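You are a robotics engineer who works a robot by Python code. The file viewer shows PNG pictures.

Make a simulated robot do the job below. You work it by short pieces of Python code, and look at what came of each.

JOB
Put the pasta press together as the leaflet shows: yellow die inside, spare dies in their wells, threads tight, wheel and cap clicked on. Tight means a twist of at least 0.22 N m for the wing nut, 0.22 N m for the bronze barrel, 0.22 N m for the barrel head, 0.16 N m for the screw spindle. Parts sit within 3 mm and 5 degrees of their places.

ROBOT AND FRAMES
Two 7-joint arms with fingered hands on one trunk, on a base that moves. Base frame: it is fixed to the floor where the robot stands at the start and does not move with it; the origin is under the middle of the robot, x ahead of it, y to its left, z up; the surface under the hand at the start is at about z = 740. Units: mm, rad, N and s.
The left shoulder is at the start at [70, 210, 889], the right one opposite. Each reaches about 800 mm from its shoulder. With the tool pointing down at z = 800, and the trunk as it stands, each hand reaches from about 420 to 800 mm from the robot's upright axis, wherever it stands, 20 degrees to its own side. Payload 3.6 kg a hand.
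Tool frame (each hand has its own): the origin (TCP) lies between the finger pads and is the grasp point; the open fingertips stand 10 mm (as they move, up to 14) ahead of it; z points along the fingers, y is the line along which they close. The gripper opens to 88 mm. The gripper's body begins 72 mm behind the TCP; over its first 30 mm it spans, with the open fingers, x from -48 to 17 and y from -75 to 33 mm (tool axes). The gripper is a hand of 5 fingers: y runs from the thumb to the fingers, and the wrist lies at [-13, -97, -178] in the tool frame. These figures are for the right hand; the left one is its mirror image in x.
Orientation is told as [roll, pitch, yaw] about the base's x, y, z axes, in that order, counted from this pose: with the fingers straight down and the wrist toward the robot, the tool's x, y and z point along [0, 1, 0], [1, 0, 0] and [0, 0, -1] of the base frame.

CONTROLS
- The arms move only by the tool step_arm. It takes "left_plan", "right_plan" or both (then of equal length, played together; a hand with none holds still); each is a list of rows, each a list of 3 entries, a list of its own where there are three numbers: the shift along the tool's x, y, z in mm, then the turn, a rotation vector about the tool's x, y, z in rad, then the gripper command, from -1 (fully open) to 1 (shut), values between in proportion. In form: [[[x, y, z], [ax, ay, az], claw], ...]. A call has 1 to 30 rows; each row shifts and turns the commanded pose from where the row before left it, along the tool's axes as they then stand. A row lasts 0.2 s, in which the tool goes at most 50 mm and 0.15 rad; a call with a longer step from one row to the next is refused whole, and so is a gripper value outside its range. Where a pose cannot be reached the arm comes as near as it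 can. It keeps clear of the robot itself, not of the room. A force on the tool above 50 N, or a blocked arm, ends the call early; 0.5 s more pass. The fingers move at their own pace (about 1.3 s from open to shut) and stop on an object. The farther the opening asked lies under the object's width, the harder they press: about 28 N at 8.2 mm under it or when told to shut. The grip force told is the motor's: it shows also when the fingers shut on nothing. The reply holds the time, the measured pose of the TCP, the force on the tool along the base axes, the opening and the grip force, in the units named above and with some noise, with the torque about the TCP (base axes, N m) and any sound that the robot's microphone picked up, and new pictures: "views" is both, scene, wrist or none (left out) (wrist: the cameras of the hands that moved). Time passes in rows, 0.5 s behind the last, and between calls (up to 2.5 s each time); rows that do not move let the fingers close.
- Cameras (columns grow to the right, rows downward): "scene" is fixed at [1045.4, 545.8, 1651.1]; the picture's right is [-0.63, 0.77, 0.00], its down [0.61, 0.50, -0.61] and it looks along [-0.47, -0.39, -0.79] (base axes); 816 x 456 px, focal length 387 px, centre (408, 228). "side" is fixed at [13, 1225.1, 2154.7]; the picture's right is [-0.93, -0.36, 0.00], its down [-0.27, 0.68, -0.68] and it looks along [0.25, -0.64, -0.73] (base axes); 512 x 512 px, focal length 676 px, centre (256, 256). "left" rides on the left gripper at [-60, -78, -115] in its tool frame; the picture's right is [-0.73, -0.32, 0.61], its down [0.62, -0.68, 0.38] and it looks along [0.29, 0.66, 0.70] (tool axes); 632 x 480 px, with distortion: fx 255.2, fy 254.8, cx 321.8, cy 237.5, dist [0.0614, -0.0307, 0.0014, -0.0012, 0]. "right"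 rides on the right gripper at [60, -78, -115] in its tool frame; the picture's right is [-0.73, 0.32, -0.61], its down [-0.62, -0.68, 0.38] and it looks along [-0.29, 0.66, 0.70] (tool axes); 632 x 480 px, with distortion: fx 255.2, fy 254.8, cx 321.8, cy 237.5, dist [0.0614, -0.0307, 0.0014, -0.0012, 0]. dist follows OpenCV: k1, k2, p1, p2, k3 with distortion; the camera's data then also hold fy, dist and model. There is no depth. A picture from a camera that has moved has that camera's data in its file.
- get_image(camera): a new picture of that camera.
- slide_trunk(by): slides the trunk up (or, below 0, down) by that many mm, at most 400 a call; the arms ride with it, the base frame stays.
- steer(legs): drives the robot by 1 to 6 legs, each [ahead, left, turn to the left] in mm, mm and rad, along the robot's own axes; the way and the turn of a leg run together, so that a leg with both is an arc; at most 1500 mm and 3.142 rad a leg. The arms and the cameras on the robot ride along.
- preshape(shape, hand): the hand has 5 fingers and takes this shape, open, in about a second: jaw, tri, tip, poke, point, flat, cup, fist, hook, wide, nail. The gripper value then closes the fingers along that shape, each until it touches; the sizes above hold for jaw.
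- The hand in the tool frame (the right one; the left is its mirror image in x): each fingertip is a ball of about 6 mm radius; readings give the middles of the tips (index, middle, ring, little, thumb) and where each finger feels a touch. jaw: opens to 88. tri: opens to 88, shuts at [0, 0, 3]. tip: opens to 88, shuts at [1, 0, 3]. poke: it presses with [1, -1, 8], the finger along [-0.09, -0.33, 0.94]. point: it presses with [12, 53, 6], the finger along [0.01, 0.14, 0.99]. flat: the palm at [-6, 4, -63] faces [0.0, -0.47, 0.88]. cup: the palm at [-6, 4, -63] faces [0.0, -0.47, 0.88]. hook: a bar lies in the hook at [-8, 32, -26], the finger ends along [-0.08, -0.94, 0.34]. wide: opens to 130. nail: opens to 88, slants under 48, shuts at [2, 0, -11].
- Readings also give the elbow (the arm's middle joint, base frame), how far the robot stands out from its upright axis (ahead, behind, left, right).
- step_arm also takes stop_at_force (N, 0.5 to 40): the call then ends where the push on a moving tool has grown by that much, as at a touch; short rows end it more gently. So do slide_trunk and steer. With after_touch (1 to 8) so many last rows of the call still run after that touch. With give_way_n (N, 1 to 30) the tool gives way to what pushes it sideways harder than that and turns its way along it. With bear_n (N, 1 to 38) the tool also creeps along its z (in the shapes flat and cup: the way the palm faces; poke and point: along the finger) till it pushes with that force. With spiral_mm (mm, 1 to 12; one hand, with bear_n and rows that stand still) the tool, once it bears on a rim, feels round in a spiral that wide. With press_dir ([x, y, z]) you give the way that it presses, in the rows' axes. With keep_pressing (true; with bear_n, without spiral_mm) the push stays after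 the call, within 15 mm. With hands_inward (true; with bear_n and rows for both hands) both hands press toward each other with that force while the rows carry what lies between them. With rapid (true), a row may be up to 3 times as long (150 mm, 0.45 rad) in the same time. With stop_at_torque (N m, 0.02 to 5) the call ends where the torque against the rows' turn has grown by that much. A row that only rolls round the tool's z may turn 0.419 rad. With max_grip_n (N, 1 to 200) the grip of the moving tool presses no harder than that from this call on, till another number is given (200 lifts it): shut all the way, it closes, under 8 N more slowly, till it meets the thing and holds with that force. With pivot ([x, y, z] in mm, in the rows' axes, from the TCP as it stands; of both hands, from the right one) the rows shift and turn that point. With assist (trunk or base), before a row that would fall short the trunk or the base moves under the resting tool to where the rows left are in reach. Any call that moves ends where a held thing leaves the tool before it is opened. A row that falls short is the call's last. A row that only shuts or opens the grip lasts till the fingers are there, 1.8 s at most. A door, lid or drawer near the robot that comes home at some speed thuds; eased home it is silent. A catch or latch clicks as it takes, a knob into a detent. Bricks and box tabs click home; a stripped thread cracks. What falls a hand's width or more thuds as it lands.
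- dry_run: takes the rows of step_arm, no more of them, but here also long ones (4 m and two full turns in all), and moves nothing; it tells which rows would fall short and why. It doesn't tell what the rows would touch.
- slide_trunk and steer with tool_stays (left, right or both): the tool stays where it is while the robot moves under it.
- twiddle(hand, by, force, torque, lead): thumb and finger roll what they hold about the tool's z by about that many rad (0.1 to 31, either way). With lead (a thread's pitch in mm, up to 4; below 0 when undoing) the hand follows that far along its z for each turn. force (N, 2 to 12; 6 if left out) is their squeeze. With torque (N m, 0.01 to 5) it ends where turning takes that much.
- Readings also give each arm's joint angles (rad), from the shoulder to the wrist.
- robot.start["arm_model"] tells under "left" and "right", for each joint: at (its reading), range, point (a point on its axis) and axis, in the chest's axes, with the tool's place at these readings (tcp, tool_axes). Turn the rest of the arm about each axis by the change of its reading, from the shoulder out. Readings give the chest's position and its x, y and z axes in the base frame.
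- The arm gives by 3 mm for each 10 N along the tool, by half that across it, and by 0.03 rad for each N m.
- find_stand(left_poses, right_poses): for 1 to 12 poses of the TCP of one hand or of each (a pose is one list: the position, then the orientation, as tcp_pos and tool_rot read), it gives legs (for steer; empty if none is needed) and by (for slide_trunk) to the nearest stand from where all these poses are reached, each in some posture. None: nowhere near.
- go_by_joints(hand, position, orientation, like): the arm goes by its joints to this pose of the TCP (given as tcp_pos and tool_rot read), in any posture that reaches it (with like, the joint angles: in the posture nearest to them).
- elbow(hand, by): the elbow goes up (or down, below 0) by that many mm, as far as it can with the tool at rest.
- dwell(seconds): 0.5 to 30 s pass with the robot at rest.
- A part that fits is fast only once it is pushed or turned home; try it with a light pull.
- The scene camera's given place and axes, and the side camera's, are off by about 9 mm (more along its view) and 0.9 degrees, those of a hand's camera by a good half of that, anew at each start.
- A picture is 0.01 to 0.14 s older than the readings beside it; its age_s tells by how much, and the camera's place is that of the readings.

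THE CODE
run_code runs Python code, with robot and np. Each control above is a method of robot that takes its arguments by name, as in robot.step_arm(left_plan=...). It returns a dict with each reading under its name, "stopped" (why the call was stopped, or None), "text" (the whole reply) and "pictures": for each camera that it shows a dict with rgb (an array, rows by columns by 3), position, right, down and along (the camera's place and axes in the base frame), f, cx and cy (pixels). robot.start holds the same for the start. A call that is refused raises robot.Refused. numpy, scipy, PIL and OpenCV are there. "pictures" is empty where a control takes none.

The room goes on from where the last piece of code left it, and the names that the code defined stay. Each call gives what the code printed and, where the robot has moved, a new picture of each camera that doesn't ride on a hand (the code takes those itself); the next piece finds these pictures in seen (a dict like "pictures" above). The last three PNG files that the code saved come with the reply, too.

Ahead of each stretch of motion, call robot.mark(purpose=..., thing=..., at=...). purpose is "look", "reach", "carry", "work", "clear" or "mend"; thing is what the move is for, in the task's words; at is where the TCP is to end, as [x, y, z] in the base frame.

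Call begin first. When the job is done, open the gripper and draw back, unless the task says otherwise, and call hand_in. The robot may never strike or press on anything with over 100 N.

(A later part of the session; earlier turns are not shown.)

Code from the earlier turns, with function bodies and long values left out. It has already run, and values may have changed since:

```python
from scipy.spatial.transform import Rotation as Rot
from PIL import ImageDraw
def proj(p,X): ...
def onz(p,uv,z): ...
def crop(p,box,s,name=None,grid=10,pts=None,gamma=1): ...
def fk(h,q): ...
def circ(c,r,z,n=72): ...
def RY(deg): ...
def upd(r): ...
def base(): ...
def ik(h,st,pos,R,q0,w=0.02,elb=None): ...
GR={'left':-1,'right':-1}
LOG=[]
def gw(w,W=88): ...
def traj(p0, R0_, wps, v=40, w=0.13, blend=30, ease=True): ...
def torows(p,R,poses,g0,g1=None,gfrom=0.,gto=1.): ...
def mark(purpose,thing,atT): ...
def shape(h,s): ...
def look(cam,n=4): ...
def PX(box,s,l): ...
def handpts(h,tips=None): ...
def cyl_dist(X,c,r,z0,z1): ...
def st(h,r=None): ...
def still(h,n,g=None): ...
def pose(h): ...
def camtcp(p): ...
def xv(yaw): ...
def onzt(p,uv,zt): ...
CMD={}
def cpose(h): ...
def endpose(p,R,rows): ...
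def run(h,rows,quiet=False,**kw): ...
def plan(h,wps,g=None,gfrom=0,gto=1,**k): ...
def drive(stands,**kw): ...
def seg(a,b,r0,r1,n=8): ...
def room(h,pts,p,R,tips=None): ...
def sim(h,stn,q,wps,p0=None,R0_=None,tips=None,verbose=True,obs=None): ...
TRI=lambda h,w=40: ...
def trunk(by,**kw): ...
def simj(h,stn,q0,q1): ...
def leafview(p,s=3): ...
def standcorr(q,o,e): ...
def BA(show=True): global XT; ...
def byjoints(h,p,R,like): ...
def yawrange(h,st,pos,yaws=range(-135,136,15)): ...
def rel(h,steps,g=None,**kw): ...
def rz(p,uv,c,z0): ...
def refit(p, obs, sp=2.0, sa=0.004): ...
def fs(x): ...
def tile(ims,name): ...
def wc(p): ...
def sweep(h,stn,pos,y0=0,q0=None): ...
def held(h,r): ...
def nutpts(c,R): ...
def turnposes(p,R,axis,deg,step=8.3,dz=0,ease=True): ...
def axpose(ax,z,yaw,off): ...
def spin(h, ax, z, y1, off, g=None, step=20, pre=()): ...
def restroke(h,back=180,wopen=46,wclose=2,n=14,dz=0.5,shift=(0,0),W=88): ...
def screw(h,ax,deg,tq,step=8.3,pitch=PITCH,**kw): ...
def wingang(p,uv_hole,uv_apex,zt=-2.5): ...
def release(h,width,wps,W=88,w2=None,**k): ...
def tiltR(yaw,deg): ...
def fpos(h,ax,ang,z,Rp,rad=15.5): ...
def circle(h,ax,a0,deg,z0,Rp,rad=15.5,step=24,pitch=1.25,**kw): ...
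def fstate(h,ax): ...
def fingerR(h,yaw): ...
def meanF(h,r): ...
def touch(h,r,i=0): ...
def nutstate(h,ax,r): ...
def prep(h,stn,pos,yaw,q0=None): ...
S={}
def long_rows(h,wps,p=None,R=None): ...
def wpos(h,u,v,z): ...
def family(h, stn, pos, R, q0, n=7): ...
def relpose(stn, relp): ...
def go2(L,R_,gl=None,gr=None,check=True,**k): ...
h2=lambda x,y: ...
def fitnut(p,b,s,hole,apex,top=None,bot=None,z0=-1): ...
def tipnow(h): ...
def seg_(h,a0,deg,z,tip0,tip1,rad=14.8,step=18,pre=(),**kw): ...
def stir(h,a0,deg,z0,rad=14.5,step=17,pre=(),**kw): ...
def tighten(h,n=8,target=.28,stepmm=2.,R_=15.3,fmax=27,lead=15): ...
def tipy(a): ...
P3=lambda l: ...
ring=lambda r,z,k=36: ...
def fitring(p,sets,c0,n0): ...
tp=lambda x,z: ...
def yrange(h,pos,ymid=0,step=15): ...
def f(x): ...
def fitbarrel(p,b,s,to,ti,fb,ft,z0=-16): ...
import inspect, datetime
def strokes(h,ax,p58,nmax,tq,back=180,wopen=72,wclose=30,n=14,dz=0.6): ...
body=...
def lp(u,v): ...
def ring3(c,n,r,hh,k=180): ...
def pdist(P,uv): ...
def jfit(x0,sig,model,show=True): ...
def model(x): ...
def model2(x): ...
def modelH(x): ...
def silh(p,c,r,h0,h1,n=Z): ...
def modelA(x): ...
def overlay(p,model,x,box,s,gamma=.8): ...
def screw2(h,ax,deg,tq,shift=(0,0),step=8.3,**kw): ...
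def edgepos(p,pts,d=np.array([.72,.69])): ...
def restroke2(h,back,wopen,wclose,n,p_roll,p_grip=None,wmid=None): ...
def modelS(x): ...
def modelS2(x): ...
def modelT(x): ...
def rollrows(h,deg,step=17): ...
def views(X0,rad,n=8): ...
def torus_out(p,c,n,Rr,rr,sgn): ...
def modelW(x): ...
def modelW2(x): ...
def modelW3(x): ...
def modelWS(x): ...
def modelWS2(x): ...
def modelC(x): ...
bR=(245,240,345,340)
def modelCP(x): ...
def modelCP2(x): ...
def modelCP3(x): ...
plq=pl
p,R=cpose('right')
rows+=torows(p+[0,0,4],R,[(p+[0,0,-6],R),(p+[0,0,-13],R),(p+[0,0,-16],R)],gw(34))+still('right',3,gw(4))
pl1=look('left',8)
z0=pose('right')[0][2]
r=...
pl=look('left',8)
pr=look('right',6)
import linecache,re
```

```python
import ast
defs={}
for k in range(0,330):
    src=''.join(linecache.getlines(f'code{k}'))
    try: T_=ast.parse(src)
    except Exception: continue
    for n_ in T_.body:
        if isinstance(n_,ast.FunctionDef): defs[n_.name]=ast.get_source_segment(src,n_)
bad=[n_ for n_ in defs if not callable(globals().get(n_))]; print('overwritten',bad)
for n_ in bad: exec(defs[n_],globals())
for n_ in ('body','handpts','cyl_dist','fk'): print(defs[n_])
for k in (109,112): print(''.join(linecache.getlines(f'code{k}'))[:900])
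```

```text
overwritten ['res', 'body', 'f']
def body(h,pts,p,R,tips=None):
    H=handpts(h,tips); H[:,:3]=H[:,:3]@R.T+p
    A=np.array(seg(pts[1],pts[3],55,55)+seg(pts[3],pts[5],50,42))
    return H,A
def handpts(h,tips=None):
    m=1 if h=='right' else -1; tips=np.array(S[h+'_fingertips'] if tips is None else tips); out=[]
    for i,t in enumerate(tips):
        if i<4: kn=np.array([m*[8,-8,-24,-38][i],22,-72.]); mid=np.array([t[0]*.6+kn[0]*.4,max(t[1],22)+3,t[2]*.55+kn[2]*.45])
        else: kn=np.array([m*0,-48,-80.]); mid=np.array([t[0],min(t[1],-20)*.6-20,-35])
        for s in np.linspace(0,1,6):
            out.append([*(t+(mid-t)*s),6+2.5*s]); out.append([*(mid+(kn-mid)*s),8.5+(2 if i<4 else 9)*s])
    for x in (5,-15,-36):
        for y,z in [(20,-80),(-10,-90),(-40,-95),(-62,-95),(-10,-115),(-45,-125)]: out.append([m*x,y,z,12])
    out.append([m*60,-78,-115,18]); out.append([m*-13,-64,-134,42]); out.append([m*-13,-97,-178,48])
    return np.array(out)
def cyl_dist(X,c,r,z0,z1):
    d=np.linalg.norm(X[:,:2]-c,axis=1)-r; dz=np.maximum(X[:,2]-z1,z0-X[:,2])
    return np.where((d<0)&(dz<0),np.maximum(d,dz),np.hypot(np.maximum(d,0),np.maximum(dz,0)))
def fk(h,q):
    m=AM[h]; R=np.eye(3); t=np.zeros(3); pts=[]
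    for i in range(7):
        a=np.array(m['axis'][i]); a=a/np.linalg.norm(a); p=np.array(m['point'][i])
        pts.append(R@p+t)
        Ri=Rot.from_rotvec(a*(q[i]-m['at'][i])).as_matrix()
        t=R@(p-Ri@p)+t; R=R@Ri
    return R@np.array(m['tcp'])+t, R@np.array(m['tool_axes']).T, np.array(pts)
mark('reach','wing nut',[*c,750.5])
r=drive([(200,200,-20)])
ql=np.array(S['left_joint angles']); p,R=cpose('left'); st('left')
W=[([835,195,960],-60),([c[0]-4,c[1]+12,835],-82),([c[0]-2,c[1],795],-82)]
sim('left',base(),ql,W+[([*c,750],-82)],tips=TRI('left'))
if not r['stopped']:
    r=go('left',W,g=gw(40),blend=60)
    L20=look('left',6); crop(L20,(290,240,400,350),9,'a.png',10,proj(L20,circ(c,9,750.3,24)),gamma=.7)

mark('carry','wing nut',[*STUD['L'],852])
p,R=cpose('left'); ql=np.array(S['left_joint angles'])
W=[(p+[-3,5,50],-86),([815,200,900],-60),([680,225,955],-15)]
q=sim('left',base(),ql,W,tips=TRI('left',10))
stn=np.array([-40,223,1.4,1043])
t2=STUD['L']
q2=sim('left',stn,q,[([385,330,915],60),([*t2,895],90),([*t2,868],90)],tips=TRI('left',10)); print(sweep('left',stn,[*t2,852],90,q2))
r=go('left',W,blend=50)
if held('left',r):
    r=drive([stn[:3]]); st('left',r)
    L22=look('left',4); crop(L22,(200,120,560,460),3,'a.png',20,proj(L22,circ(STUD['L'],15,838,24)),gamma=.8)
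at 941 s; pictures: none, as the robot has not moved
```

```python
CP=np.array([425.,220.5])
OBS={'wheel':(CP,68,1045,1092),'tower':(CP,35,840,1050),'disc':(CP,52,745,840),'nF':(np.array([510.8,221]),18,745,865),'nL':(np.array([383,294.7]),18,745,865),'nR':(np.array([383,147.]),18,745,865),'sock':(np.array([456,410.]),17,740,768)}
def sim2(h,stn,q,wps,p0=None,R0_=None,w=50,verbose=True,load=None):
    tips=TRI(h,w)
    if p0 is None:
        Rc=Rot.from_euler('z',stn[2],degrees=True).as_matrix(); pl_,Rl,_=fk(h,q); p0=Rc@(pl_+[3.5,0,0])+[stn[0],stn[1],stn[3]]; R0_=Rc@Rl
    E=[];C={k:1e9 for k in OBS};Ca=dict(C);rm=[]
    for p,R in traj(p0,R0_,wps,v=30):
        q,e,pts,m=ik(h,stn,p,R,q,w=.05); H,A=body(h,pts,p,R,tips); E.append((e,m.min(),np.linalg.norm(pts[5]-pts[1]))); rm.append(room(h,pts,p,R,tips))
        for k,o in OBS.items():
            C[k]=min(C[k],(cyl_dist(H[:,:3],*o)-H[:,3]).min()); Ca[k]=min(Ca[k],(cyl_dist(A[:,:3],*o)-A[:,3]).min())
    E=np.array(E)
    if verbose: print(f'  err {E[:,0].max():.1f} marg {E[:,1].min():.2f} reach {E[:,2].min():.0f}-{E[:,2].max():.0f} leaf/wall',np.min(rm,0).round(0),'hand',{k:round(v) for k,v in C.items() if v<60},'arm',{k:round(v) for k,v in Ca.items() if v<90},'elb',pts[3].round(0),'q',q.round(2))
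    return q
b0=base(); qL=np.array(S['left_joint angles']); qR=np.array(S['right_joint angles']); print(b0)
print('right: red'); q=sim2('right',b0,qR,[((424,219,1125),55),((400,20,1100),30),((339,-263,800),0),((339,-263,756),0)]); q=sim2('right',b0,q,[((339,-263,810),0),((495,34,810),30),((495,34,765),30)])
for stn in (b0,np.array([20,234,0,1052]),np.array([40,260,0,1052]),np.array([40,200,0,1052])):
    print('stand',stn)
    q=sim2('left',stn,qL,[((424,500,1050),-60),((420,641,800),0),((420,641,756),0)])
    for y in (-50,-20,10):
        print(' green well yaw',y,end=''); sim2('left',stn,q,[((410,630,830),0),((270,380,900),y),((270,120,900),y),((426,34,820),y),((426,34,765),y)])
    print(' blue',end=''); sim2('left',stn,q,[((714,694,800),40),((714,694,756),40)])
```

```text
[ -31.76  234.45    0.22 1051.8 ]
right: red
  err 0.0 marg 0.10 reach 311-427 leaf/wall [216. 357. 453. 511.] hand {'wheel': 3, 'tower': 45} arm {} elb [ -49. -248.  938.] q [ 2.32  2.12 -2.38  1.97  1.18 -0.95 -0.  ]
  err 0.0 marg 0.00 reach 342-396 leaf/wall [ 64. 211. 386. 471.] hand {} arm {} elb [ 244. -202. 1099.] q [ 1.89  0.9  -2.37  1.9   1.06 -0.45  0.82]
stand [ -31.76  234.45    0.22 1051.8 ]
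  err 0.0 marg 0.03 reach 353-456 leaf/wall [396. 524. 452. 464.] hand {} arm {} elb [  70.  752. 1044.] q [ 2.05  1.55 -2.46  2.    0.94 -0.66  0.77]
 green well yaw -50  err 42.0 marg 0.00 reach 241-482 leaf/wall [137. 249. 450. 515.] hand {'wheel': 12, 'tower': 33, 'disc': 55, 'nR': 10} arm {'wheel': -13, 'tower': -14, 'disc': 71, 'nL': 57, 'nR': 37} elb [337. 404. 986.] q [ 1.36 -0.05 -1.69  1.48  0.9  -0.96  0.85]
 green well yaw -20  err 63.1 marg 0.00 reach 241-486 leaf/wall [131. 278. 460. 545.] hand {'wheel': 59, 'nR': 28} arm {'wheel': -21, 'tower': 10, 'nR': 58} elb [ 329.  344. 1066.] q [ 1.66 -0.25 -2.02  1.45  1.   -1.05  1.65]
 green well yaw 10  err 60.7 marg 0.00 reach 241-518 leaf/wall [131. 287. 461. 560.] hand {'nR': 29} arm {'wheel': -6, 'tower': 26, 'nR': 76} elb [ 311.  302. 1049.] q [ 1.6  -0.4  -1.98  1.26  1.1  -1.39  1.98]
 blue  err 27.7 marg 0.11 reach 382-601 leaf/wall [432. 446. 177. 286.] hand {} arm {} elb [325. 541. 990.] q [ 1.4   0.39 -2.07  0.19  1.67 -0.69  0.71]
stand [  20  234    0 1052]
  err 0.0 marg 0.03 reach 311-451 leaf/wall [364. 497. 411. 417.] hand {} arm {} elb [ 51. 744. 994.] q [ 2.2   1.85 -2.51  2.16  0.91 -0.82  0.58]
 green well yaw -50  err 78.4 marg 0.00 reach 241-446 leaf/wall [137. 249. 450. 477.] hand {'wheel': 12, 'tower': 33, 'disc': 55, 'nR': 10} arm {'wheel': -34, 'tower': -35, 'disc': 74, 'nL': 70, 'nR': 37} elb [ 394.  399. 1015.] q [ 1.47 -0.06 -1.83  1.66  0.85 -0.97  1.12]
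 green well yaw -20  err 98.7 marg 0.00 reach 241-455 leaf/wall [131. 278. 460. 503.] hand {'wheel': 59, 'nR': 28} arm {'wheel': -47, 'tower': -15, 'nR': 58} elb [ 372.  326. 1096.] q [ 1.77 -0.31 -2.08  1.62  1.02 -1.06  1.87]
 green well yaw 10  err 95.1 marg 0.00 reach 241-486 leaf/wall [131. 286. 461. 512.] hand {'nR': 29} arm {'wheel': -42, 'tower': -12, 'nR': 76} elb [ 363.  300. 1067.] q [ 1.66 -0.4  -2.    1.45  1.13 -1.41  2.15]
 blue  err 0.0 marg 0.00 reach 343-587 leaf/wall [432. 458. 177. 256.] hand {} arm {} elb [ 359.  596. 1029.] q [ 1.55  0.59 -2.23  0.62  1.57 -0.72  0.96]
stand [  40  260    0 1052]
  err 0.0 marg 0.02 reach 279-448 leaf/wall [368. 505. 394. 400.] hand {} arm {} elb [ 56. 765. 979.] q [ 2.23  1.92 -2.55  2.28  0.82 -0.9   0.64]
 green well yaw -50  err 91.2 marg 0.00 reach 241-454 leaf/wall [137. 249. 450. 462.] hand {'wheel': 12, 'tower': 33, 'disc': 55, 'nR': 10} arm {'wheel': -40, 'tower': -41, 'disc': 75, 'nL': 76, 'nR': 37} elb [ 409.  394. 1028.] q [ 1.52 -0.16 -1.87  1.62  0.87 -0.96  1.21]
 green well yaw -20  err 106.1 marg 0.00 reach 241-466 leaf/wall [131. 278. 460. 494.] hand {'wheel': 59, 'nR': 28} arm {'wheel': -50, 'tower': -20, 'nR': 58} elb [ 381.  327. 1093.] q [ 1.77 -0.4  -2.07  1.56  1.05 -1.09  1.88]
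 green well yaw 10  err 100.1 marg 0.00 reach 241-484 leaf/wall [131. 280. 461. 492.] hand {'nR': 29} arm {'wheel': -53, 'tower': -21, 'nR': 64} elb [ 383.  326. 1055.] q [ 1.62 -0.4  -1.95  1.46  1.08 -1.41  2.15]
 blue  err 0.0 marg 0.00 reach 313-560 leaf/wall [432. 458. 177. 256.] hand {} arm {} elb [ 365.  645. 1056.] q [ 1.66  0.67 -2.3   0.93  1.38 -0.74  1.25]
stand [  40  200    0 1052]
  err 0.0 marg 0.01 reach 320-453 leaf/wall [330. 465. 390. 396.] hand {} arm {} elb [ 35. 695. 961.] q [ 2.25  2.02 -2.45  2.12  1.02 -0.89  0.3 ]
 green well yaw -50  err 92.5 marg 0.00 reach 241-409 leaf/wall [137. 248. 450. 456.] hand {'wheel': 12, 'tower': 33, 'disc': 55, 'nR': 10} arm {'wheel': -38, 'tower': -44, 'disc': 74, 'nL': 74, 'nR': 37} elb [ 417.  395. 1022.] q [ 1.5   0.04 -1.86  1.84  0.8  -1.    1.22]
 green well yaw -20  err 114.8 marg 0.00 reach 241-417 leaf/wall [131. 278. 460. 479.] hand {'wheel': 59, 'nR': 28} arm {'wheel': -65, 'tower': -28, 'nR': 58} elb [ 396.  310. 1113.] q [ 1.83 -0.25 -2.11  1.8   0.97 -1.08  2.  ]
 green well yaw 10  err 115.2 marg 0.00 reach 241-452 leaf/wall [131. 287. 461. 496.] hand {'nR': 29} arm {'wheel': -58, 'tower': -17, 'nR': 85} elb [ 379.  267. 1106.] q [ 1.82 -0.4  -2.09  1.63  1.24 -1.34  2.32]
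 blue  err 0.0 marg 0.00 reach 351-582 leaf/wall [432. 456. 177. 256.] hand {} arm {} elb [ 363.  587. 1038.] q [ 1.58  0.68 -2.28  0.7   1.58 -0.67  0.95]
at 941 s; pictures: none, as the robot has not moved
```

```python
pd=look('side',6); ps=look('scene',6)
G=[]
for a in range(-400,501,100):
    for l in range(-100,1101,100): G.append([a,l,0])
G=np.array(G,float)
im=crop(pd,(0,230,512,512),3,grid=20,gamma=.7); d_=ImageDraw.Draw(im)
for g_,uv in zip(G,proj(pd,G)):
    x_,y_=(uv[0]+.5)*3,(uv[1]-230+.5)*3; d_.ellipse([x_-2,y_-2,x_+2,y_+2],fill=(255,0,255))
    if g_[0]%200==0 and g_[1]%200==0: d_.text((x_+3,y_),f'{int(g_[0])},{int(g_[1])}',fill=(0,255,255))
im.save('a.png')
print(onz(ps,np.array([[615,350],[577,345],[505,455]]),740).round(0), onz(pd,np.array([[105,452],[128,452],[0,357]]),740).round(0))
print(S['stands out'])
```

```text
[[191. 846. 740.]
 [262. 794. 740.]
 [554. 898. 740.]] [[304. 830. 740.]
 [266. 795. 740.]
 [700. 847. 740.]]
[518.0, 267.0, 499.0, 427.0]
at 941 s; pictures: a.png
```

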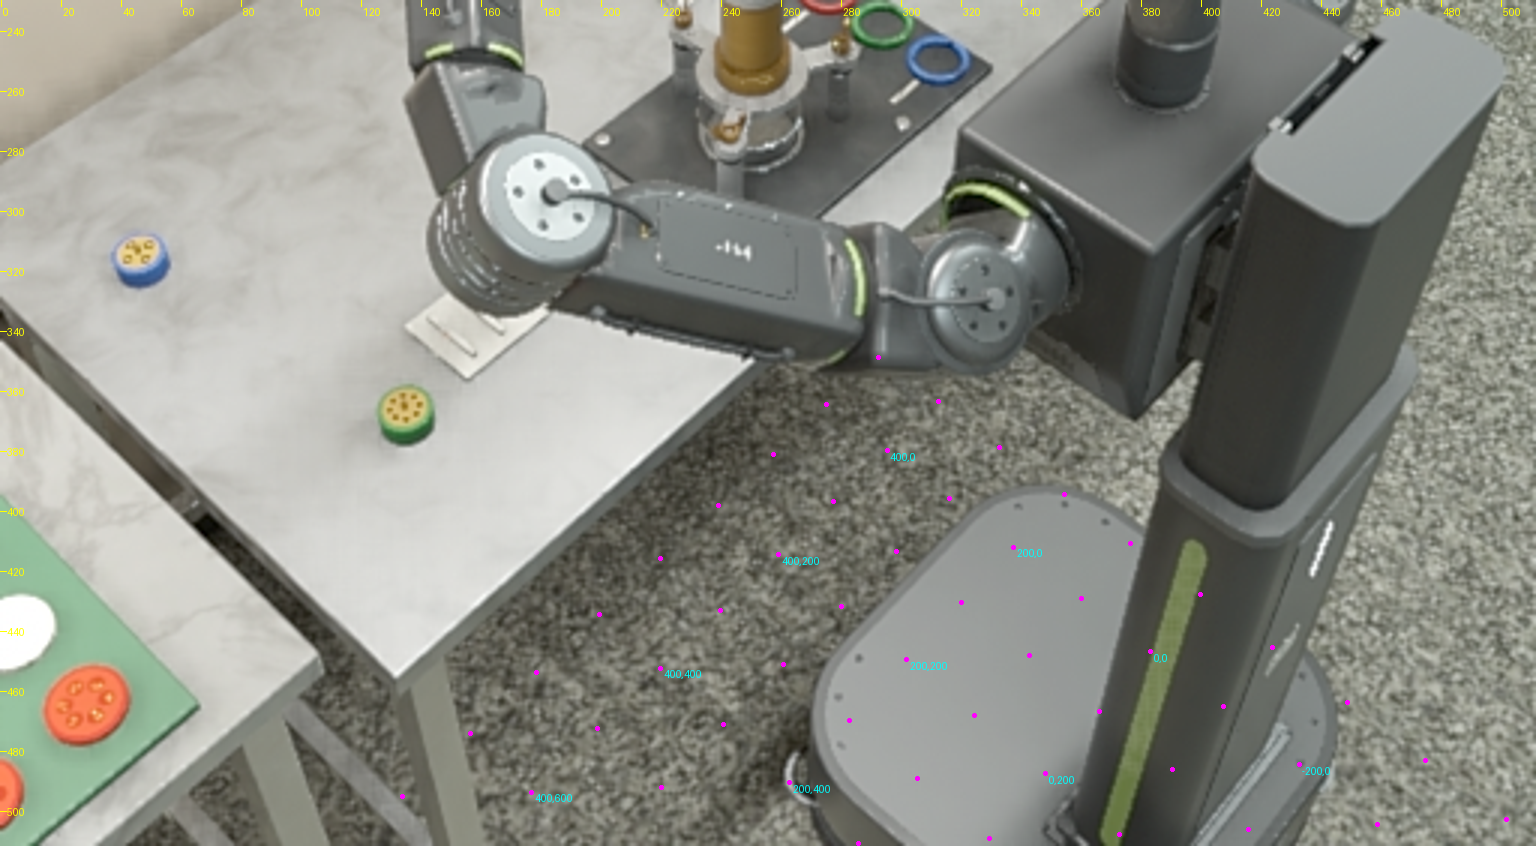

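```python
bb=(0,230,512,512)
for z in (200,280): print(z,(onz(pd,PX(bb,3,[(1040,487),(990,505),(900,590),(830,665),(812,720),(840,790),(900,840),(1335,720),(1300,650)]),z)[:,:2]-base()[:2]).round(0).tolist())
print('leg',onz(pd,PX(bb,3,[(400,700),(445,660)]),700).round(0).tolist(),'other',onz(pd,PX(bb,3,[(240,745),(285,705)]),700).round(0).tolist())
qL=np.array(S['left_joint angles'])
for stn in (np.array([-20,600,0,1052]),np.array([-20,640,0,1052]),np.array([-20,640,-10,1052]),np.array([-20,640,-10,980]),np.array([-20,600,-10,980])):
    print('stand',stn)
    for y in (0,-20,20):
        print(' blue',y,end=''); sim2('left',stn,qL,[((600,760,1000),y),((714,694,800),y),((714,694,756),y)])
    for y in (30,60):
        print(' green',y,end=''); sim2('right',stn,qR,[((420,641,900),y),((420,641,756),y)],p0=np.array([420,600,1100.]),R0_=RY(y))
```

```text
200 [[199.0, -208.0], [225.0, -152.0], [231.0, -4.0], [228.0, 112.0], [201.0, 170.0], [132.0, 206.0], [55.0, 204.0], [-191.0, -194.0], [-122.0, -236.0]]
280 [[174.0, -163.0], [200.0, -109.0], [205.0, 33.0], [202.0, 144.0], [177.0, 200.0], [110.0, 235.0], [36.0, 233.0], [-199.0, -149.0], [-133.0, -190.0]]
leg [[257.0, 795.0, 700.0], [257.0, 750.0, 700.0]] other [[317.0, 900.0, 700.0], [318.0, 857.0, 700.0]]
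stand [ -20  600    0 1052]
 blue 0  err 0.0 marg 0.05 reach 445-587 leaf/wall [472. 525. 173. 271.] hand {} arm {} elb [ 359.  799. 1036.] q [ 1.58  0.03 -2.39  0.62  1.83 -0.6   0.73]
 blue -20  err 0.0 marg 0.05 reach 459-592 leaf/wall [503. 556. 172. 261.] hand {} arm {} elb [ 358.  815. 1019.] q [ 1.51  0.09 -2.17  0.53  2.07 -0.58  0.03]
 blue 20  err 0.0 marg 0.04 reach 433-596 leaf/wall [448. 491. 173. 269.] hand {} arm {} elb [ 354.  763. 1021.] q [ 1.54 -0.1  -2.47  0.46  1.79 -0.79  1.1 ]
 green 30  err 0.0 marg 0.30 reach 349-391 leaf/wall [481. 397. 461. 525.] hand {} arm {'wheel': 35, 'tower': 82} elb [ 350.  355. 1119.] q [ 1.85  0.19 -2.26  2.02  0.7  -0.83  1.79]
 green 60  err 0.0 marg 0.43 reach 368-412 leaf/wall [444. 360. 456. 506.] hand {} arm {'wheel': -10, 'tower': 28} elb [ 345.  300. 1080.] q [ 1.71  0.38 -2.13  1.94  0.94 -0.54  0.92]
stand [ -20  640    0 1052]
 blue 0  err 0.0 marg 0.05 reach 444-596 leaf/wall [472. 525. 173. 271.] hand {} arm {} elb [ 354.  802. 1019.] q [ 1.53 -0.09 -2.39  0.46  1.9  -0.65  0.69]
 blue -20  err 0.0 marg 0.05 reach 457-599 leaf/wall [503. 556. 172. 261.] hand {} arm {} elb [ 354.  815. 1006.] q [ 1.47 -0.04 -2.17  0.37  2.1  -0.62  0.02]
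 blue 20  err 4.2 marg 0.04 reach 433-601 leaf/wall [448. 493. 173. 270.] hand {} arm {} elb [340. 760. 991.] q [ 1.44 -0.24 -2.48  0.19  1.87 -0.85  1.  ]
 green 30  err 0.0 marg 0.32 reach 328-377 leaf/wall [481. 391. 461. 532.] hand {} arm {'wheel': 27, 'tower': 71} elb [ 343.  344. 1105.] q [ 1.81  0.36 -2.24  2.1   0.65 -0.86  1.7 ]
 green 60  err 0.0 marg 0.39 reach 353-402 leaf/wall [444. 368. 456. 506.] hand {} arm {'wheel': 1, 'tower': 37} elb [ 329.  299. 1073.] q [ 1.7   0.52 -2.12  2.    0.96 -0.54  0.8 ]
stand [ -20  640  -10 1052]
 blue 0  err 0.0 marg 0.04 reach 424-558 leaf/wall [472. 525. 173. 271.] hand {} arm {} elb [ 394.  839. 1070.] q [ 1.7   0.25 -2.43  0.95  1.55 -0.59  1.12]
 blue -20  err 0.0 marg 0.04 reach 439-562 leaf/wall [503. 556. 172. 261.] hand {} arm {} elb [ 393.  865. 1057.] q [ 1.65  0.34 -2.3   0.92  1.78 -0.47  0.48]
 blue 20  err 0.0 marg 0.04 reach 414-569 leaf/wall [448. 491. 173. 269.] hand {} arm {} elb [ 393.  806. 1064.] q [ 1.68  0.14 -2.47  0.85  1.56 -0.8   1.45]
 green 30  err 0.0 marg 0.34 reach 366-410 leaf/wall [481. 425. 461. 546.] hand {} arm {'wheel': 55} elb [ 308.  353. 1113.] q [ 1.82  0.13 -2.23  1.95  0.74 -0.74  1.64]
 green 60  err 0.0 marg 0.41 reach 391-435 leaf/wall [444. 402. 456. 506.] hand {} arm {'wheel': 32, 'tower': 70} elb [ 301.  314. 1085.] q [ 1.73  0.26 -2.14  1.84  1.14 -0.44  0.66]
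stand [-20 640 -10 980]
 blue 0  err 0.0 marg 0.04 reach 444-548 leaf/wall [472. 525. 173. 271.] hand {} arm {} elb [ 387.  848. 1047.] q [ 1.87  0.27 -2.45  1.04  1.67 -0.66  1.05]
 blue -20  err 0.0 marg 0.03 reach 458-551 leaf/wall [503. 556. 172. 261.] hand {} arm {} elb [ 388.  876. 1032.] q [ 1.81  0.37 -2.32  1.02  1.86 -0.56  0.46]
 blue 20  err 0.0 marg 0.04 reach 433-558 leaf/wall [448. 491. 173. 269.] hand {} arm {} elb [ 387.  814. 1044.] q [ 1.86  0.16 -2.5   0.95  1.67 -0.85  1.39]
 green 30  err 0.0 marg 0.31 reach 366-451 leaf/wall [481. 441. 461. 546.] hand {} arm {'wheel': 71} elb [ 286.  354. 1108.] q [ 2.05  0.14 -2.2   2.01  0.97 -0.68  1.57]
 green 60  err 0.0 marg 0.24 reach 391-474 leaf/wall [444. 406. 456. 506.] hand {} arm {'wheel': 43, 'tower': 78} elb [ 287.  312. 1074.] q [ 1.93  0.27 -2.12  1.91  1.43 -0.44  0.53]
stand [-20 600 -10 980]
 blue 0  err 0.0 marg 0.03 reach 444-540 leaf/wall [472. 525. 173. 271.] hand {} arm {} elb [ 384.  841. 1048.] q [ 1.88  0.38 -2.42  1.1   1.61 -0.65  1.02]
 blue -20  err 0.0 marg 0.03 reach 458-545 leaf/wall [503. 556. 172. 261.] hand {} arm {} elb [ 382.  866. 1031.] q [ 1.82  0.48 -2.3   1.06  1.84 -0.56  0.39]
 blue 20  err 0.0 marg 0.03 reach 432-548 leaf/wall [448. 491. 173. 269.] hand {} arm {} elb [ 387.  809. 1050.] q [ 1.88  0.27 -2.48  1.04  1.59 -0.83  1.39]
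 green 30  err 0.0 marg 0.33 reach 385-464 leaf/wall [481. 451. 461. 546.] hand {} arm {'wheel': 80} elb [ 287.  364. 1122.] q [ 2.11 -0.03 -2.22  1.93  1.03 -0.63  1.65]
 green 60  err 0.0 marg 0.26 reach 406-484 leaf/wall [444. 406. 456. 506.] hand {} arm {'wheel': 37, 'tower': 75} elb [ 296.  316. 1085.] q [ 1.97  0.13 -2.15  1.84  1.43 -0.4   0.64]
at 941 s; pictures: none, as the robot has not moved
```

```python
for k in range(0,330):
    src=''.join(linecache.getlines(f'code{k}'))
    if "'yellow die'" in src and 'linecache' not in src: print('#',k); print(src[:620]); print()
SA=np.array([-45,640,-10,1052.]); SB=np.array([-60,-100,0,1052.])
def rel2T(stn,x_,y_,z_,yaw): 
    Rc=Rot.from_euler('z',stn[2],degrees=True).as_matrix(); return (Rc@[x_,y_,0]+[stn[0],stn[1],z_],yaw+stn[2])
b0=base()
cR=(440,-140,1145,25); cL=(440,190,1145,-25)
print('tuck'); q1=sim2('right',b0,qR,[((424,219,1125),55),rel2T(b0,*cR)]); q2=sim2('left',b0,qL,[rel2T(b0,*cL)])
print('A'); q1=sim2('right',SA,q1,[((420,620,1000),15),((420,641,800),15),((420,641,757),15)]); q2=sim2('left',SA,q2,[((714,694,850),-5),((714,694,757),-5)])
q1=sim2('right',SA,q1,[((420,641,850),15),rel2T(SA,*cR)]); q2=sim2('left',SA,q2,[((714,694,850),-5),rel2T(SA,*cL)])
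print('B'); q1=sim2('right',SB,q1,[((426,20,860),35),((426,34,768),35)]); q1=sim2('right',SB,q1,[((426,34,820),35),((339,-263,820),45),((339,-263,757),45)]); q1=sim2('right',SB,q1,[((339,-263,820),45),((495,34,820),45),((495,34,768),45)])
for y in (-15,-35,-55): print(y,end=''); sim2('left',SB,q2,[((356,45,1000),y),((356,34,768),y)])
```

```text
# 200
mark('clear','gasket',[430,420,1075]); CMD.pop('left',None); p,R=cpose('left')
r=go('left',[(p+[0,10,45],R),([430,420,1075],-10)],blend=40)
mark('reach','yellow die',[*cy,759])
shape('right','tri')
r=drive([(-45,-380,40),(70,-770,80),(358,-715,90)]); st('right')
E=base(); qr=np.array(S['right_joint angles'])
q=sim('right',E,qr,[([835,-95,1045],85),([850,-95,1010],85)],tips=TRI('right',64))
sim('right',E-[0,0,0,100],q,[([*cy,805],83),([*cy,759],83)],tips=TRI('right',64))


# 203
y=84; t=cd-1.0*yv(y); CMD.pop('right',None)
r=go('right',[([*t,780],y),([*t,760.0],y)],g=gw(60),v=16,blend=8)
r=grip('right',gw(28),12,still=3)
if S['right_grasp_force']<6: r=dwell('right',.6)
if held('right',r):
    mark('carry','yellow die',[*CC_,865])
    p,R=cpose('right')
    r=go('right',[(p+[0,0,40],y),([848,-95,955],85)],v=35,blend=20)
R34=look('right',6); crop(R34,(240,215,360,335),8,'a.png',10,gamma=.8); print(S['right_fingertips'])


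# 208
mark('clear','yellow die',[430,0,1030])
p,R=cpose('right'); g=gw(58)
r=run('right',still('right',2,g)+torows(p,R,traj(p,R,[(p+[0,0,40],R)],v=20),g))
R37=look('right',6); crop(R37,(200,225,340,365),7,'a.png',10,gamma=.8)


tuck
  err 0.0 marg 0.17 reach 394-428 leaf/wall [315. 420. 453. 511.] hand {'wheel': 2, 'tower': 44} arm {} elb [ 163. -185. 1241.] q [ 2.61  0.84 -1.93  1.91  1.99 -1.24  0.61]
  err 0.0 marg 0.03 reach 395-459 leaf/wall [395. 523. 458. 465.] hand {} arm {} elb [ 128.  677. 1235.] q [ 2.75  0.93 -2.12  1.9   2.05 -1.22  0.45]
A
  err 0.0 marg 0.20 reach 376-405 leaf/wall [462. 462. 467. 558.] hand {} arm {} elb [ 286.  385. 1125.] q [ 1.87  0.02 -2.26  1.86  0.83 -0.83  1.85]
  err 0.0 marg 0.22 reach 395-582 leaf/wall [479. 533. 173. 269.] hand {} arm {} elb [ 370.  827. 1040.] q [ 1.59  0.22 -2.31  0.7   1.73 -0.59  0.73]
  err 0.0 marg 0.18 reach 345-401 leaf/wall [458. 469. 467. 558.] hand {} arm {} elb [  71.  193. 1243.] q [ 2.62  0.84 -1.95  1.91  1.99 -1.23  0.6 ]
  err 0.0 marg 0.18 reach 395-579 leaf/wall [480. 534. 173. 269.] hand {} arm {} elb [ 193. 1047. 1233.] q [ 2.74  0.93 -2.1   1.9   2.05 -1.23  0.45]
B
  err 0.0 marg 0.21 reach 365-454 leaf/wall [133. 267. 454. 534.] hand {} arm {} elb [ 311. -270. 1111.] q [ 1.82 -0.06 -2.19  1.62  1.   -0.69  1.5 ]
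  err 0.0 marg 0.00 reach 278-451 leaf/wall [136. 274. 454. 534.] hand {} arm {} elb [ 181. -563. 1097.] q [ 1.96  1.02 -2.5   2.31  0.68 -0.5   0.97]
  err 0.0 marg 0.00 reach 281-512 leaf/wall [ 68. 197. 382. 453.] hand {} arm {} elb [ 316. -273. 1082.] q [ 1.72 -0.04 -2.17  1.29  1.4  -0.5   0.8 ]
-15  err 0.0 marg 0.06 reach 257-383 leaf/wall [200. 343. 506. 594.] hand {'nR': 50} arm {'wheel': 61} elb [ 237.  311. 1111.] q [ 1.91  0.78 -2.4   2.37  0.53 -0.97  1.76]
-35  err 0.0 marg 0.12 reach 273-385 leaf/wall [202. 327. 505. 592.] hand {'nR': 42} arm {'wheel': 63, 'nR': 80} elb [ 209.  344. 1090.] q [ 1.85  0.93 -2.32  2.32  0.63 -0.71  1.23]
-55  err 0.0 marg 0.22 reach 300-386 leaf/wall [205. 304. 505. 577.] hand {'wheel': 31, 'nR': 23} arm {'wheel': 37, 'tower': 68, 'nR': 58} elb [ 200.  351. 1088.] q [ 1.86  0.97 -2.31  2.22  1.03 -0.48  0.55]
at 941 s; pictures: none, as the robot has not moved
```

```python
p,R=cpose('right'); mark('clear','black cap',[430,222,1145])
r=release('right',36,[(25,55),((430,222,1145),40)],w2=64,v=25,blend=10)
plF=look('left',8)
mark('reach','spare dies',[714,694,757])
r=drive([SA[:3]]); st('left'); st('right')
shape('left','tri')
pl=look('left',4); pr=look('right',4)
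tile([crop(plF,(230,80,400,230),4,gamma=.8)],'a.png')
tile([crop(pl,(0,0,632,480),1,grid=50,pts=proj(pl,circ((714.2,694.3),23.2,760,24))),crop(pr,(0,0,632,480),1,grid=50,pts=proj(pr,circ((420.6,641.4),23.2,760,24)))],'b.png')
```

```text
right: p=[ 429.1  223.4 1145.1] yaw=40.5 tilt=[-0.1 -0.1] w=65.5 gf=0.0 F=[-0.1  0.6 -0.3] T=[-0.009, -0.004, 0.01] elb=[ 221. -100. 1266.] q=[2.478, 0.511, -1.84, 1.698, 2.079, -1.107, 0.48]
   >> None ['right zturn: [1.396, -1.047]']
base [ -47.9  635.3   -9.6 1051.1] None []
left: p=[ 430.7  726.4 1113.1] yaw=-97.7 tilt=[0.3 0. ] w=57.0 gf=0.1 F=[-0.6  0.8  0.1] T=[0.028, 0.011, -0.01] elb=[ 254. 1018. 1195.] q=[2.318, 0.866, -1.854, 1.578, 2.506, -1.407, -0.796]
right: p=[ 403.2  546.5 1145.5] yaw=29.9 tilt=[ 0.2 -0.1] w=65.5 gf=0.1 F=[-0.9  0.3  0.1] T=[-0.017, 0.015, -0.01] elb=[ 138.  263. 1266.] q=[2.482, 0.511, -1.84, 1.702, 2.073, -1.103, 0.49]
left: p=[ 430.4  725.6 1113.1] yaw=-97.7 tilt=[0.3 0.1] w=79.5 gf=0.1 F=[-0.1 -0.   0.6] T=[0.002, 0.022, 0.06] elb=[ 254. 1018. 1195.] q=[2.318, 0.866, -1.854, 1.576, 2.506, -1.407, -0.796]
[[-7.5, 46.0, 3.6], [7.4, 45.5, 4.2], [20.2, -5.8, -46.8], [30.3, -7.4, -52.5], [-0.4, -48.8, 1.4]]
at 950 s; pictures: scene, side, a.png, b.png
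```

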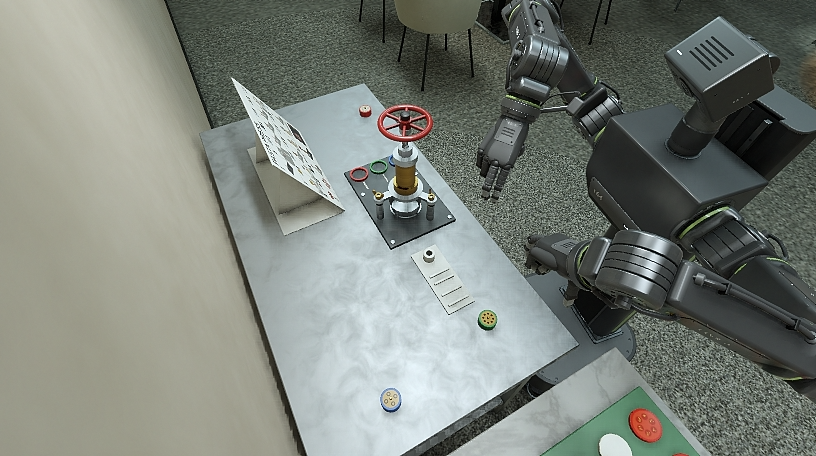

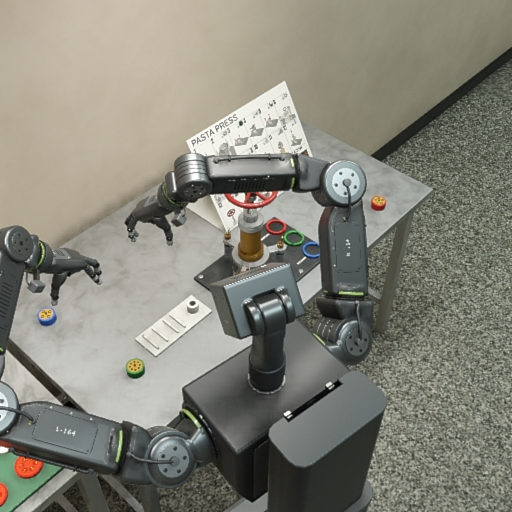

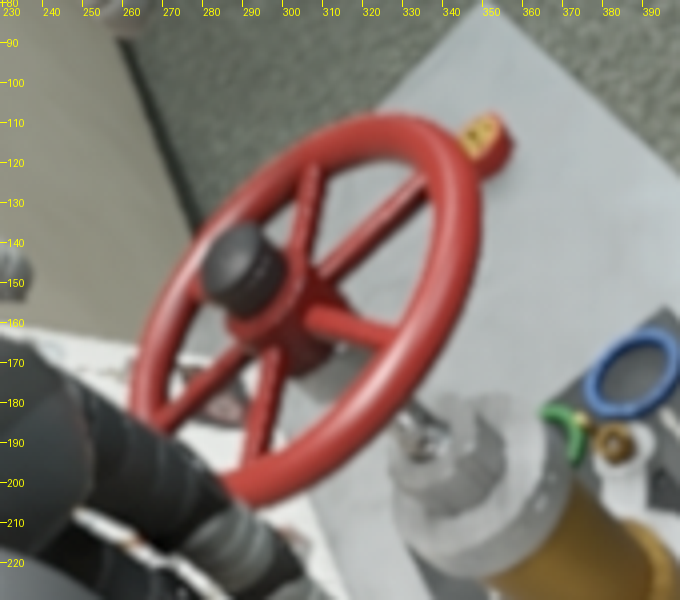

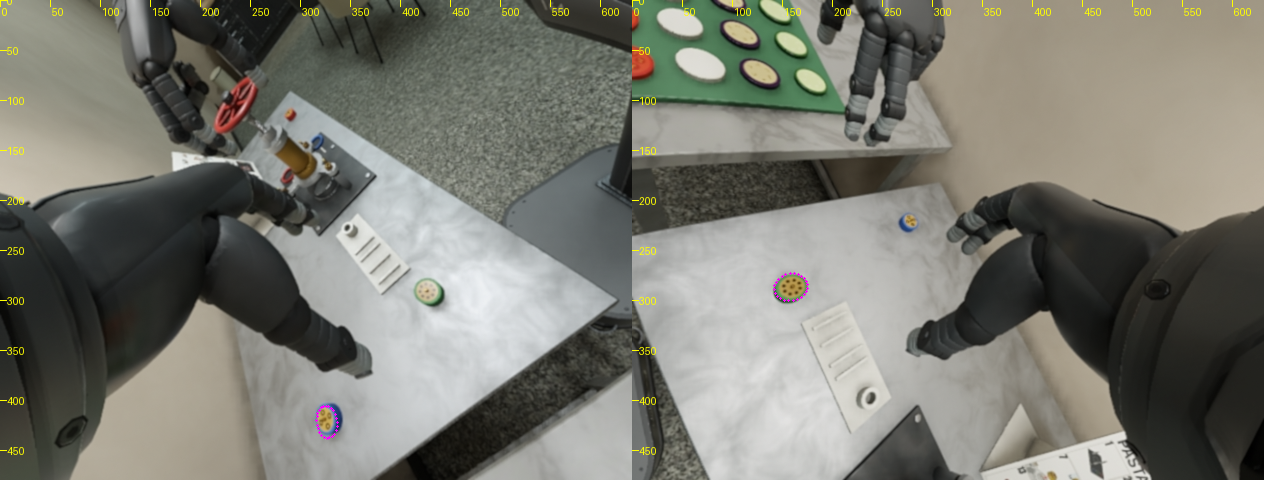

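```python
mark('reach','spare dies',[714,694,797])
r=go2([((640,730,960),-25),((712,695,830),-5),((712,695,797),-5)],[((410,600,1000),20),((418.5,641,840),15),((418.5,641,797),15)],gl=gw(66),gr=gw(66),blend=40,v=36)
pl=look('left',6); pr=look('right',6)
bl=(305,245,405,345); br=(230,245,330,345)
tile([crop(pl,bl,8,gamma=.8,pts=proj(pl,circ((714.2,694.3),23.2,760.3,36))),crop(pr,br,8,gamma=.8,pts=proj(pr,circ((420.6,641.4),23.2,760.3,36)))],'a.png')
```

```text
left: p=[713.7 692.5 798. ] yaw=-5.2 tilt=[-0.1  0.2] w=64.3 gf=0.1 F=[-0.  -0.2  0.6] T=[0.006, 0.013, -0.02] elb=[ 364.  843. 1061.] q=[1.646, 0.281, -2.154, 0.777, 1.6, -0.703, 0.733]
   >> None ['left zturn: [0.524, -0.524]', 'right zturn: [1.396, -0.698]']
right: p=[419.6 641.3 796.7] yaw=15.2 tilt=[0. 0.] w=67.6 gf=0.0 F=[-0.2  0.3 -0.1] T=[-0.011, 0.028, 0.01] elb=[ 279.  346. 1108.] q=[1.803, 0.148, -2.047, 1.904, 0.909, -0.997, 1.639]
   >> None ['left zturn: [0.524, -0.524]', 'right zturn: [1.396, -0.698]']
at 955 s; pictures: scene, side, a.png
```

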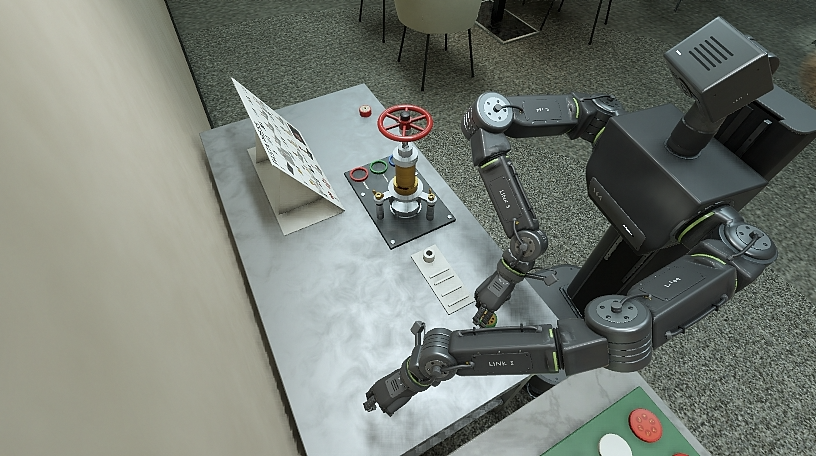

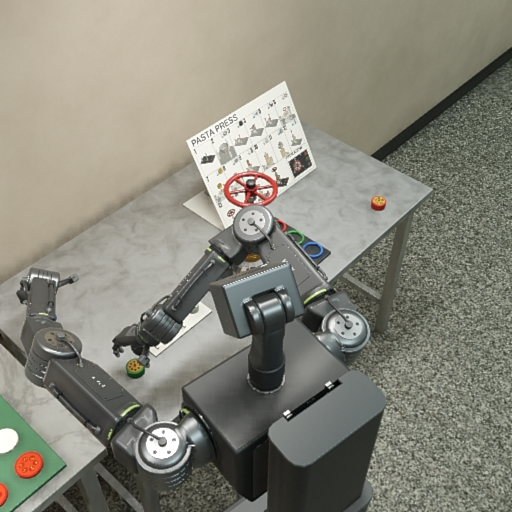

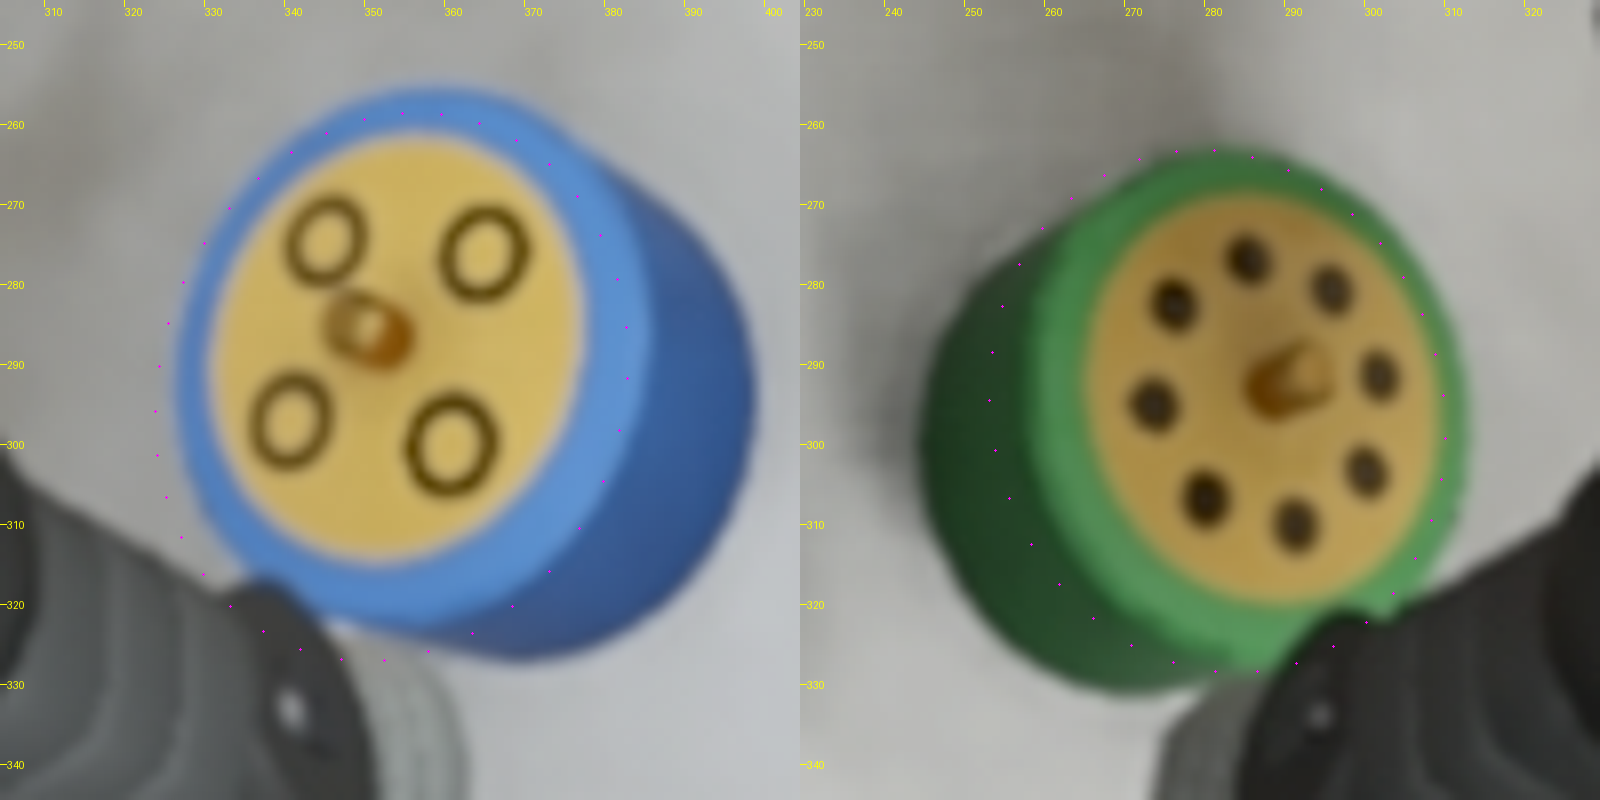

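```python
B_top=PX(bl,8,[(440,84),(340,110),(240,195),(180,340),(190,490),(245,575),(420,625),(540,565),(625,450),(654,320),(620,195),(540,110)])
B_bot=PX(bl,8,[(720,250),(760,390),(725,535),(630,630),(520,663)])
G_top=PX(br,8,[(420,147),(330,175),(255,250),(226,370),(255,510),(330,615),(440,668),(620,590),(670,450),(630,285),(530,180)])
G_bot=PX(br,8,[(170,290),(118,430),(145,560),(230,660),(340,700)])
def fitdie(p,top,bot,c0,sz=1.5,tilt=.001):
    def m(x):
        c=np.array([x['a'],x['l'],x['z']]); n=np.array([np.radians(x['ta']),np.radians(x['tl']),1]); return [(p,top,ring3(c,n,x['r'],x['h'])),(p,bot,ring3(c,n,x['r'],0))]
    x=jfit(dict(a=c0[0],l=c0[1],z=c0[2],r=23.2,h=21,ta=0,tl=0),dict(z=sz,r=.15,h=.4,ta=tilt,tl=tilt),m); return np.array([x['a'],x['l'],x['z']]),x
cB,_=fitdie(pl,B_top,B_bot,(716,692,739)); cG,_=fitdie(pr,G_top,G_bot,(421,639,739))
W={}
for h,p_,c,y in(('left',pl,cB,-5),('right',pr,cG,15)):
    pc,Rc=camtcp(p_); CMD.pop(h,None); p,R=cpose(h); d=c+[0,0,21-6.5+3]-pc-Rc[:,1]*1.5; print(h,d.round(1)); W[h]=[(p+[d[0],d[1],-14],y),(p+d,y)]
mark('reach','spare dies',W['left'][-1][0])
r=go2(W['left'],W['right'],gl=gw(62),gr=gw(62),v=16,blend=7)
g=gw(28); r=upd(robot.step_arm(left_plan=still('left',3,g),right_plan=still('right',3,g),max_grip_n=13)); GR['left']=GR['right']=g
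st('left',r); st('right',r); print(S['left_fingertips'],S['right_fingertips'])
pl=look('left',6); pr=look('right',6); plD0,prD0=pl,pr
bl2=(270,220,390,340); br2=(255,220,375,340)
tile([crop(pl,bl2,6,gamma=.8),crop(pr,br2,6,gamma=.8)],'a.png')
```

```text
a=715.03±0.48  l=691.13±0.28  z=739.22±0.94  r=23.19±0.13  h=21.19±0.32  ta=0.00±0.00  tl=0.00±0.00 | rms px 0.31
a=422.94±0.54  l=639.76±0.23  z=739.40±0.98  r=23.22±0.13  h=21.09±0.31  ta=0.00±0.00  tl=-0.00±0.00 | rms px 0.28
left [  0.2  -0.6 -40.8]
right [  2.4  -2.1 -40.3]
left: p=[712.8 693.  755.8] yaw=-4.7 tilt=[ 0.2 -0.1] w=60.9 gf=0.1 F=[ 1.1 -0.8  0.2] T=[-0.022, 0.002, 0.01] elb=[ 364.  829. 1034.] q=[1.559, 0.253, -2.152, 0.71, 1.566, -0.644, 0.754]
   >> None ['left zturn: [0.349, -0.524]', 'right zturn: [1.396, -0.698]']
right: p=[421.1 639.9 757.7] yaw=14.7 tilt=[-0. -0.] w=63.2 gf=0.0 F=[0.3 0.4 0.1] T=[-0.004, 0.009, 0.02] elb=[ 285.  345. 1068.] q=[1.669, 0.152, -2.042, 1.855, 0.796, -1.025, 1.635]
   >> None ['left zturn: [0.349, -0.524]', 'right zturn: [1.396, -0.698]']
left: p=[713.  693.1 755.8] yaw=-4.7 tilt=[ 0.2 -0.1] w=38.5 gf=13.1 F=[0.8 0.1 0. ] T=[-0.011, 0.028, -0.04] elb=[ 364.  829. 1034.] q=[1.559, 0.253, -2.152, 0.71, 1.566, -0.644, 0.754]
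   >> None ['left_mean force: [-0.1, -0.03, 0.07]', 'left_touch: [[-7.1, 22.1, 3.2], [7.2, 22.1, 3.5], -, -, [-1.1, -21.7, 2.3]]', 'left zturn: [0.349, -0.524]', 'right zturn: [1.396, -0.698]']
right: p=[421.2 639.9 757.4] yaw=14.7 tilt=[-0.1 -0. ] w=38.3 gf=13.5 F=[0.3 1.  0.4] T=[0.0, 0.0, 0.0] elb=[ 285.  345. 1068.] q=[1.669, 0.152, -2.042, 1.855, 0.796, -1.025, 1.635]
   >> None ['right_mean force: [0.23, -0.13, -0.01]', 'right_touch: [[7.1, 20.4, 3.0], [-5.5, 19.7, 2.8], -, -, [-0.2, -23.9, 1.7]]', 'left zturn: [0.349, -0.524]', 'right zturn: [1.396, -0.698]']
[[-8.4, 26.1, 3.6], [7.6, 24.9, 2.3], [20.3, -5.2, -53.8], [30.0, -5.8, -58.6], [0.3, -25.9, 3.3]] [[6.5, 23.4, 2.9], [-7.1, 23.4, 3.3], [-21.1, -5.9, -53.4], [-29.4, -7.1, -58.2], [-0.6, -27.6, 1.9]]
at 958 s; pictures: scene, side, a.png
```

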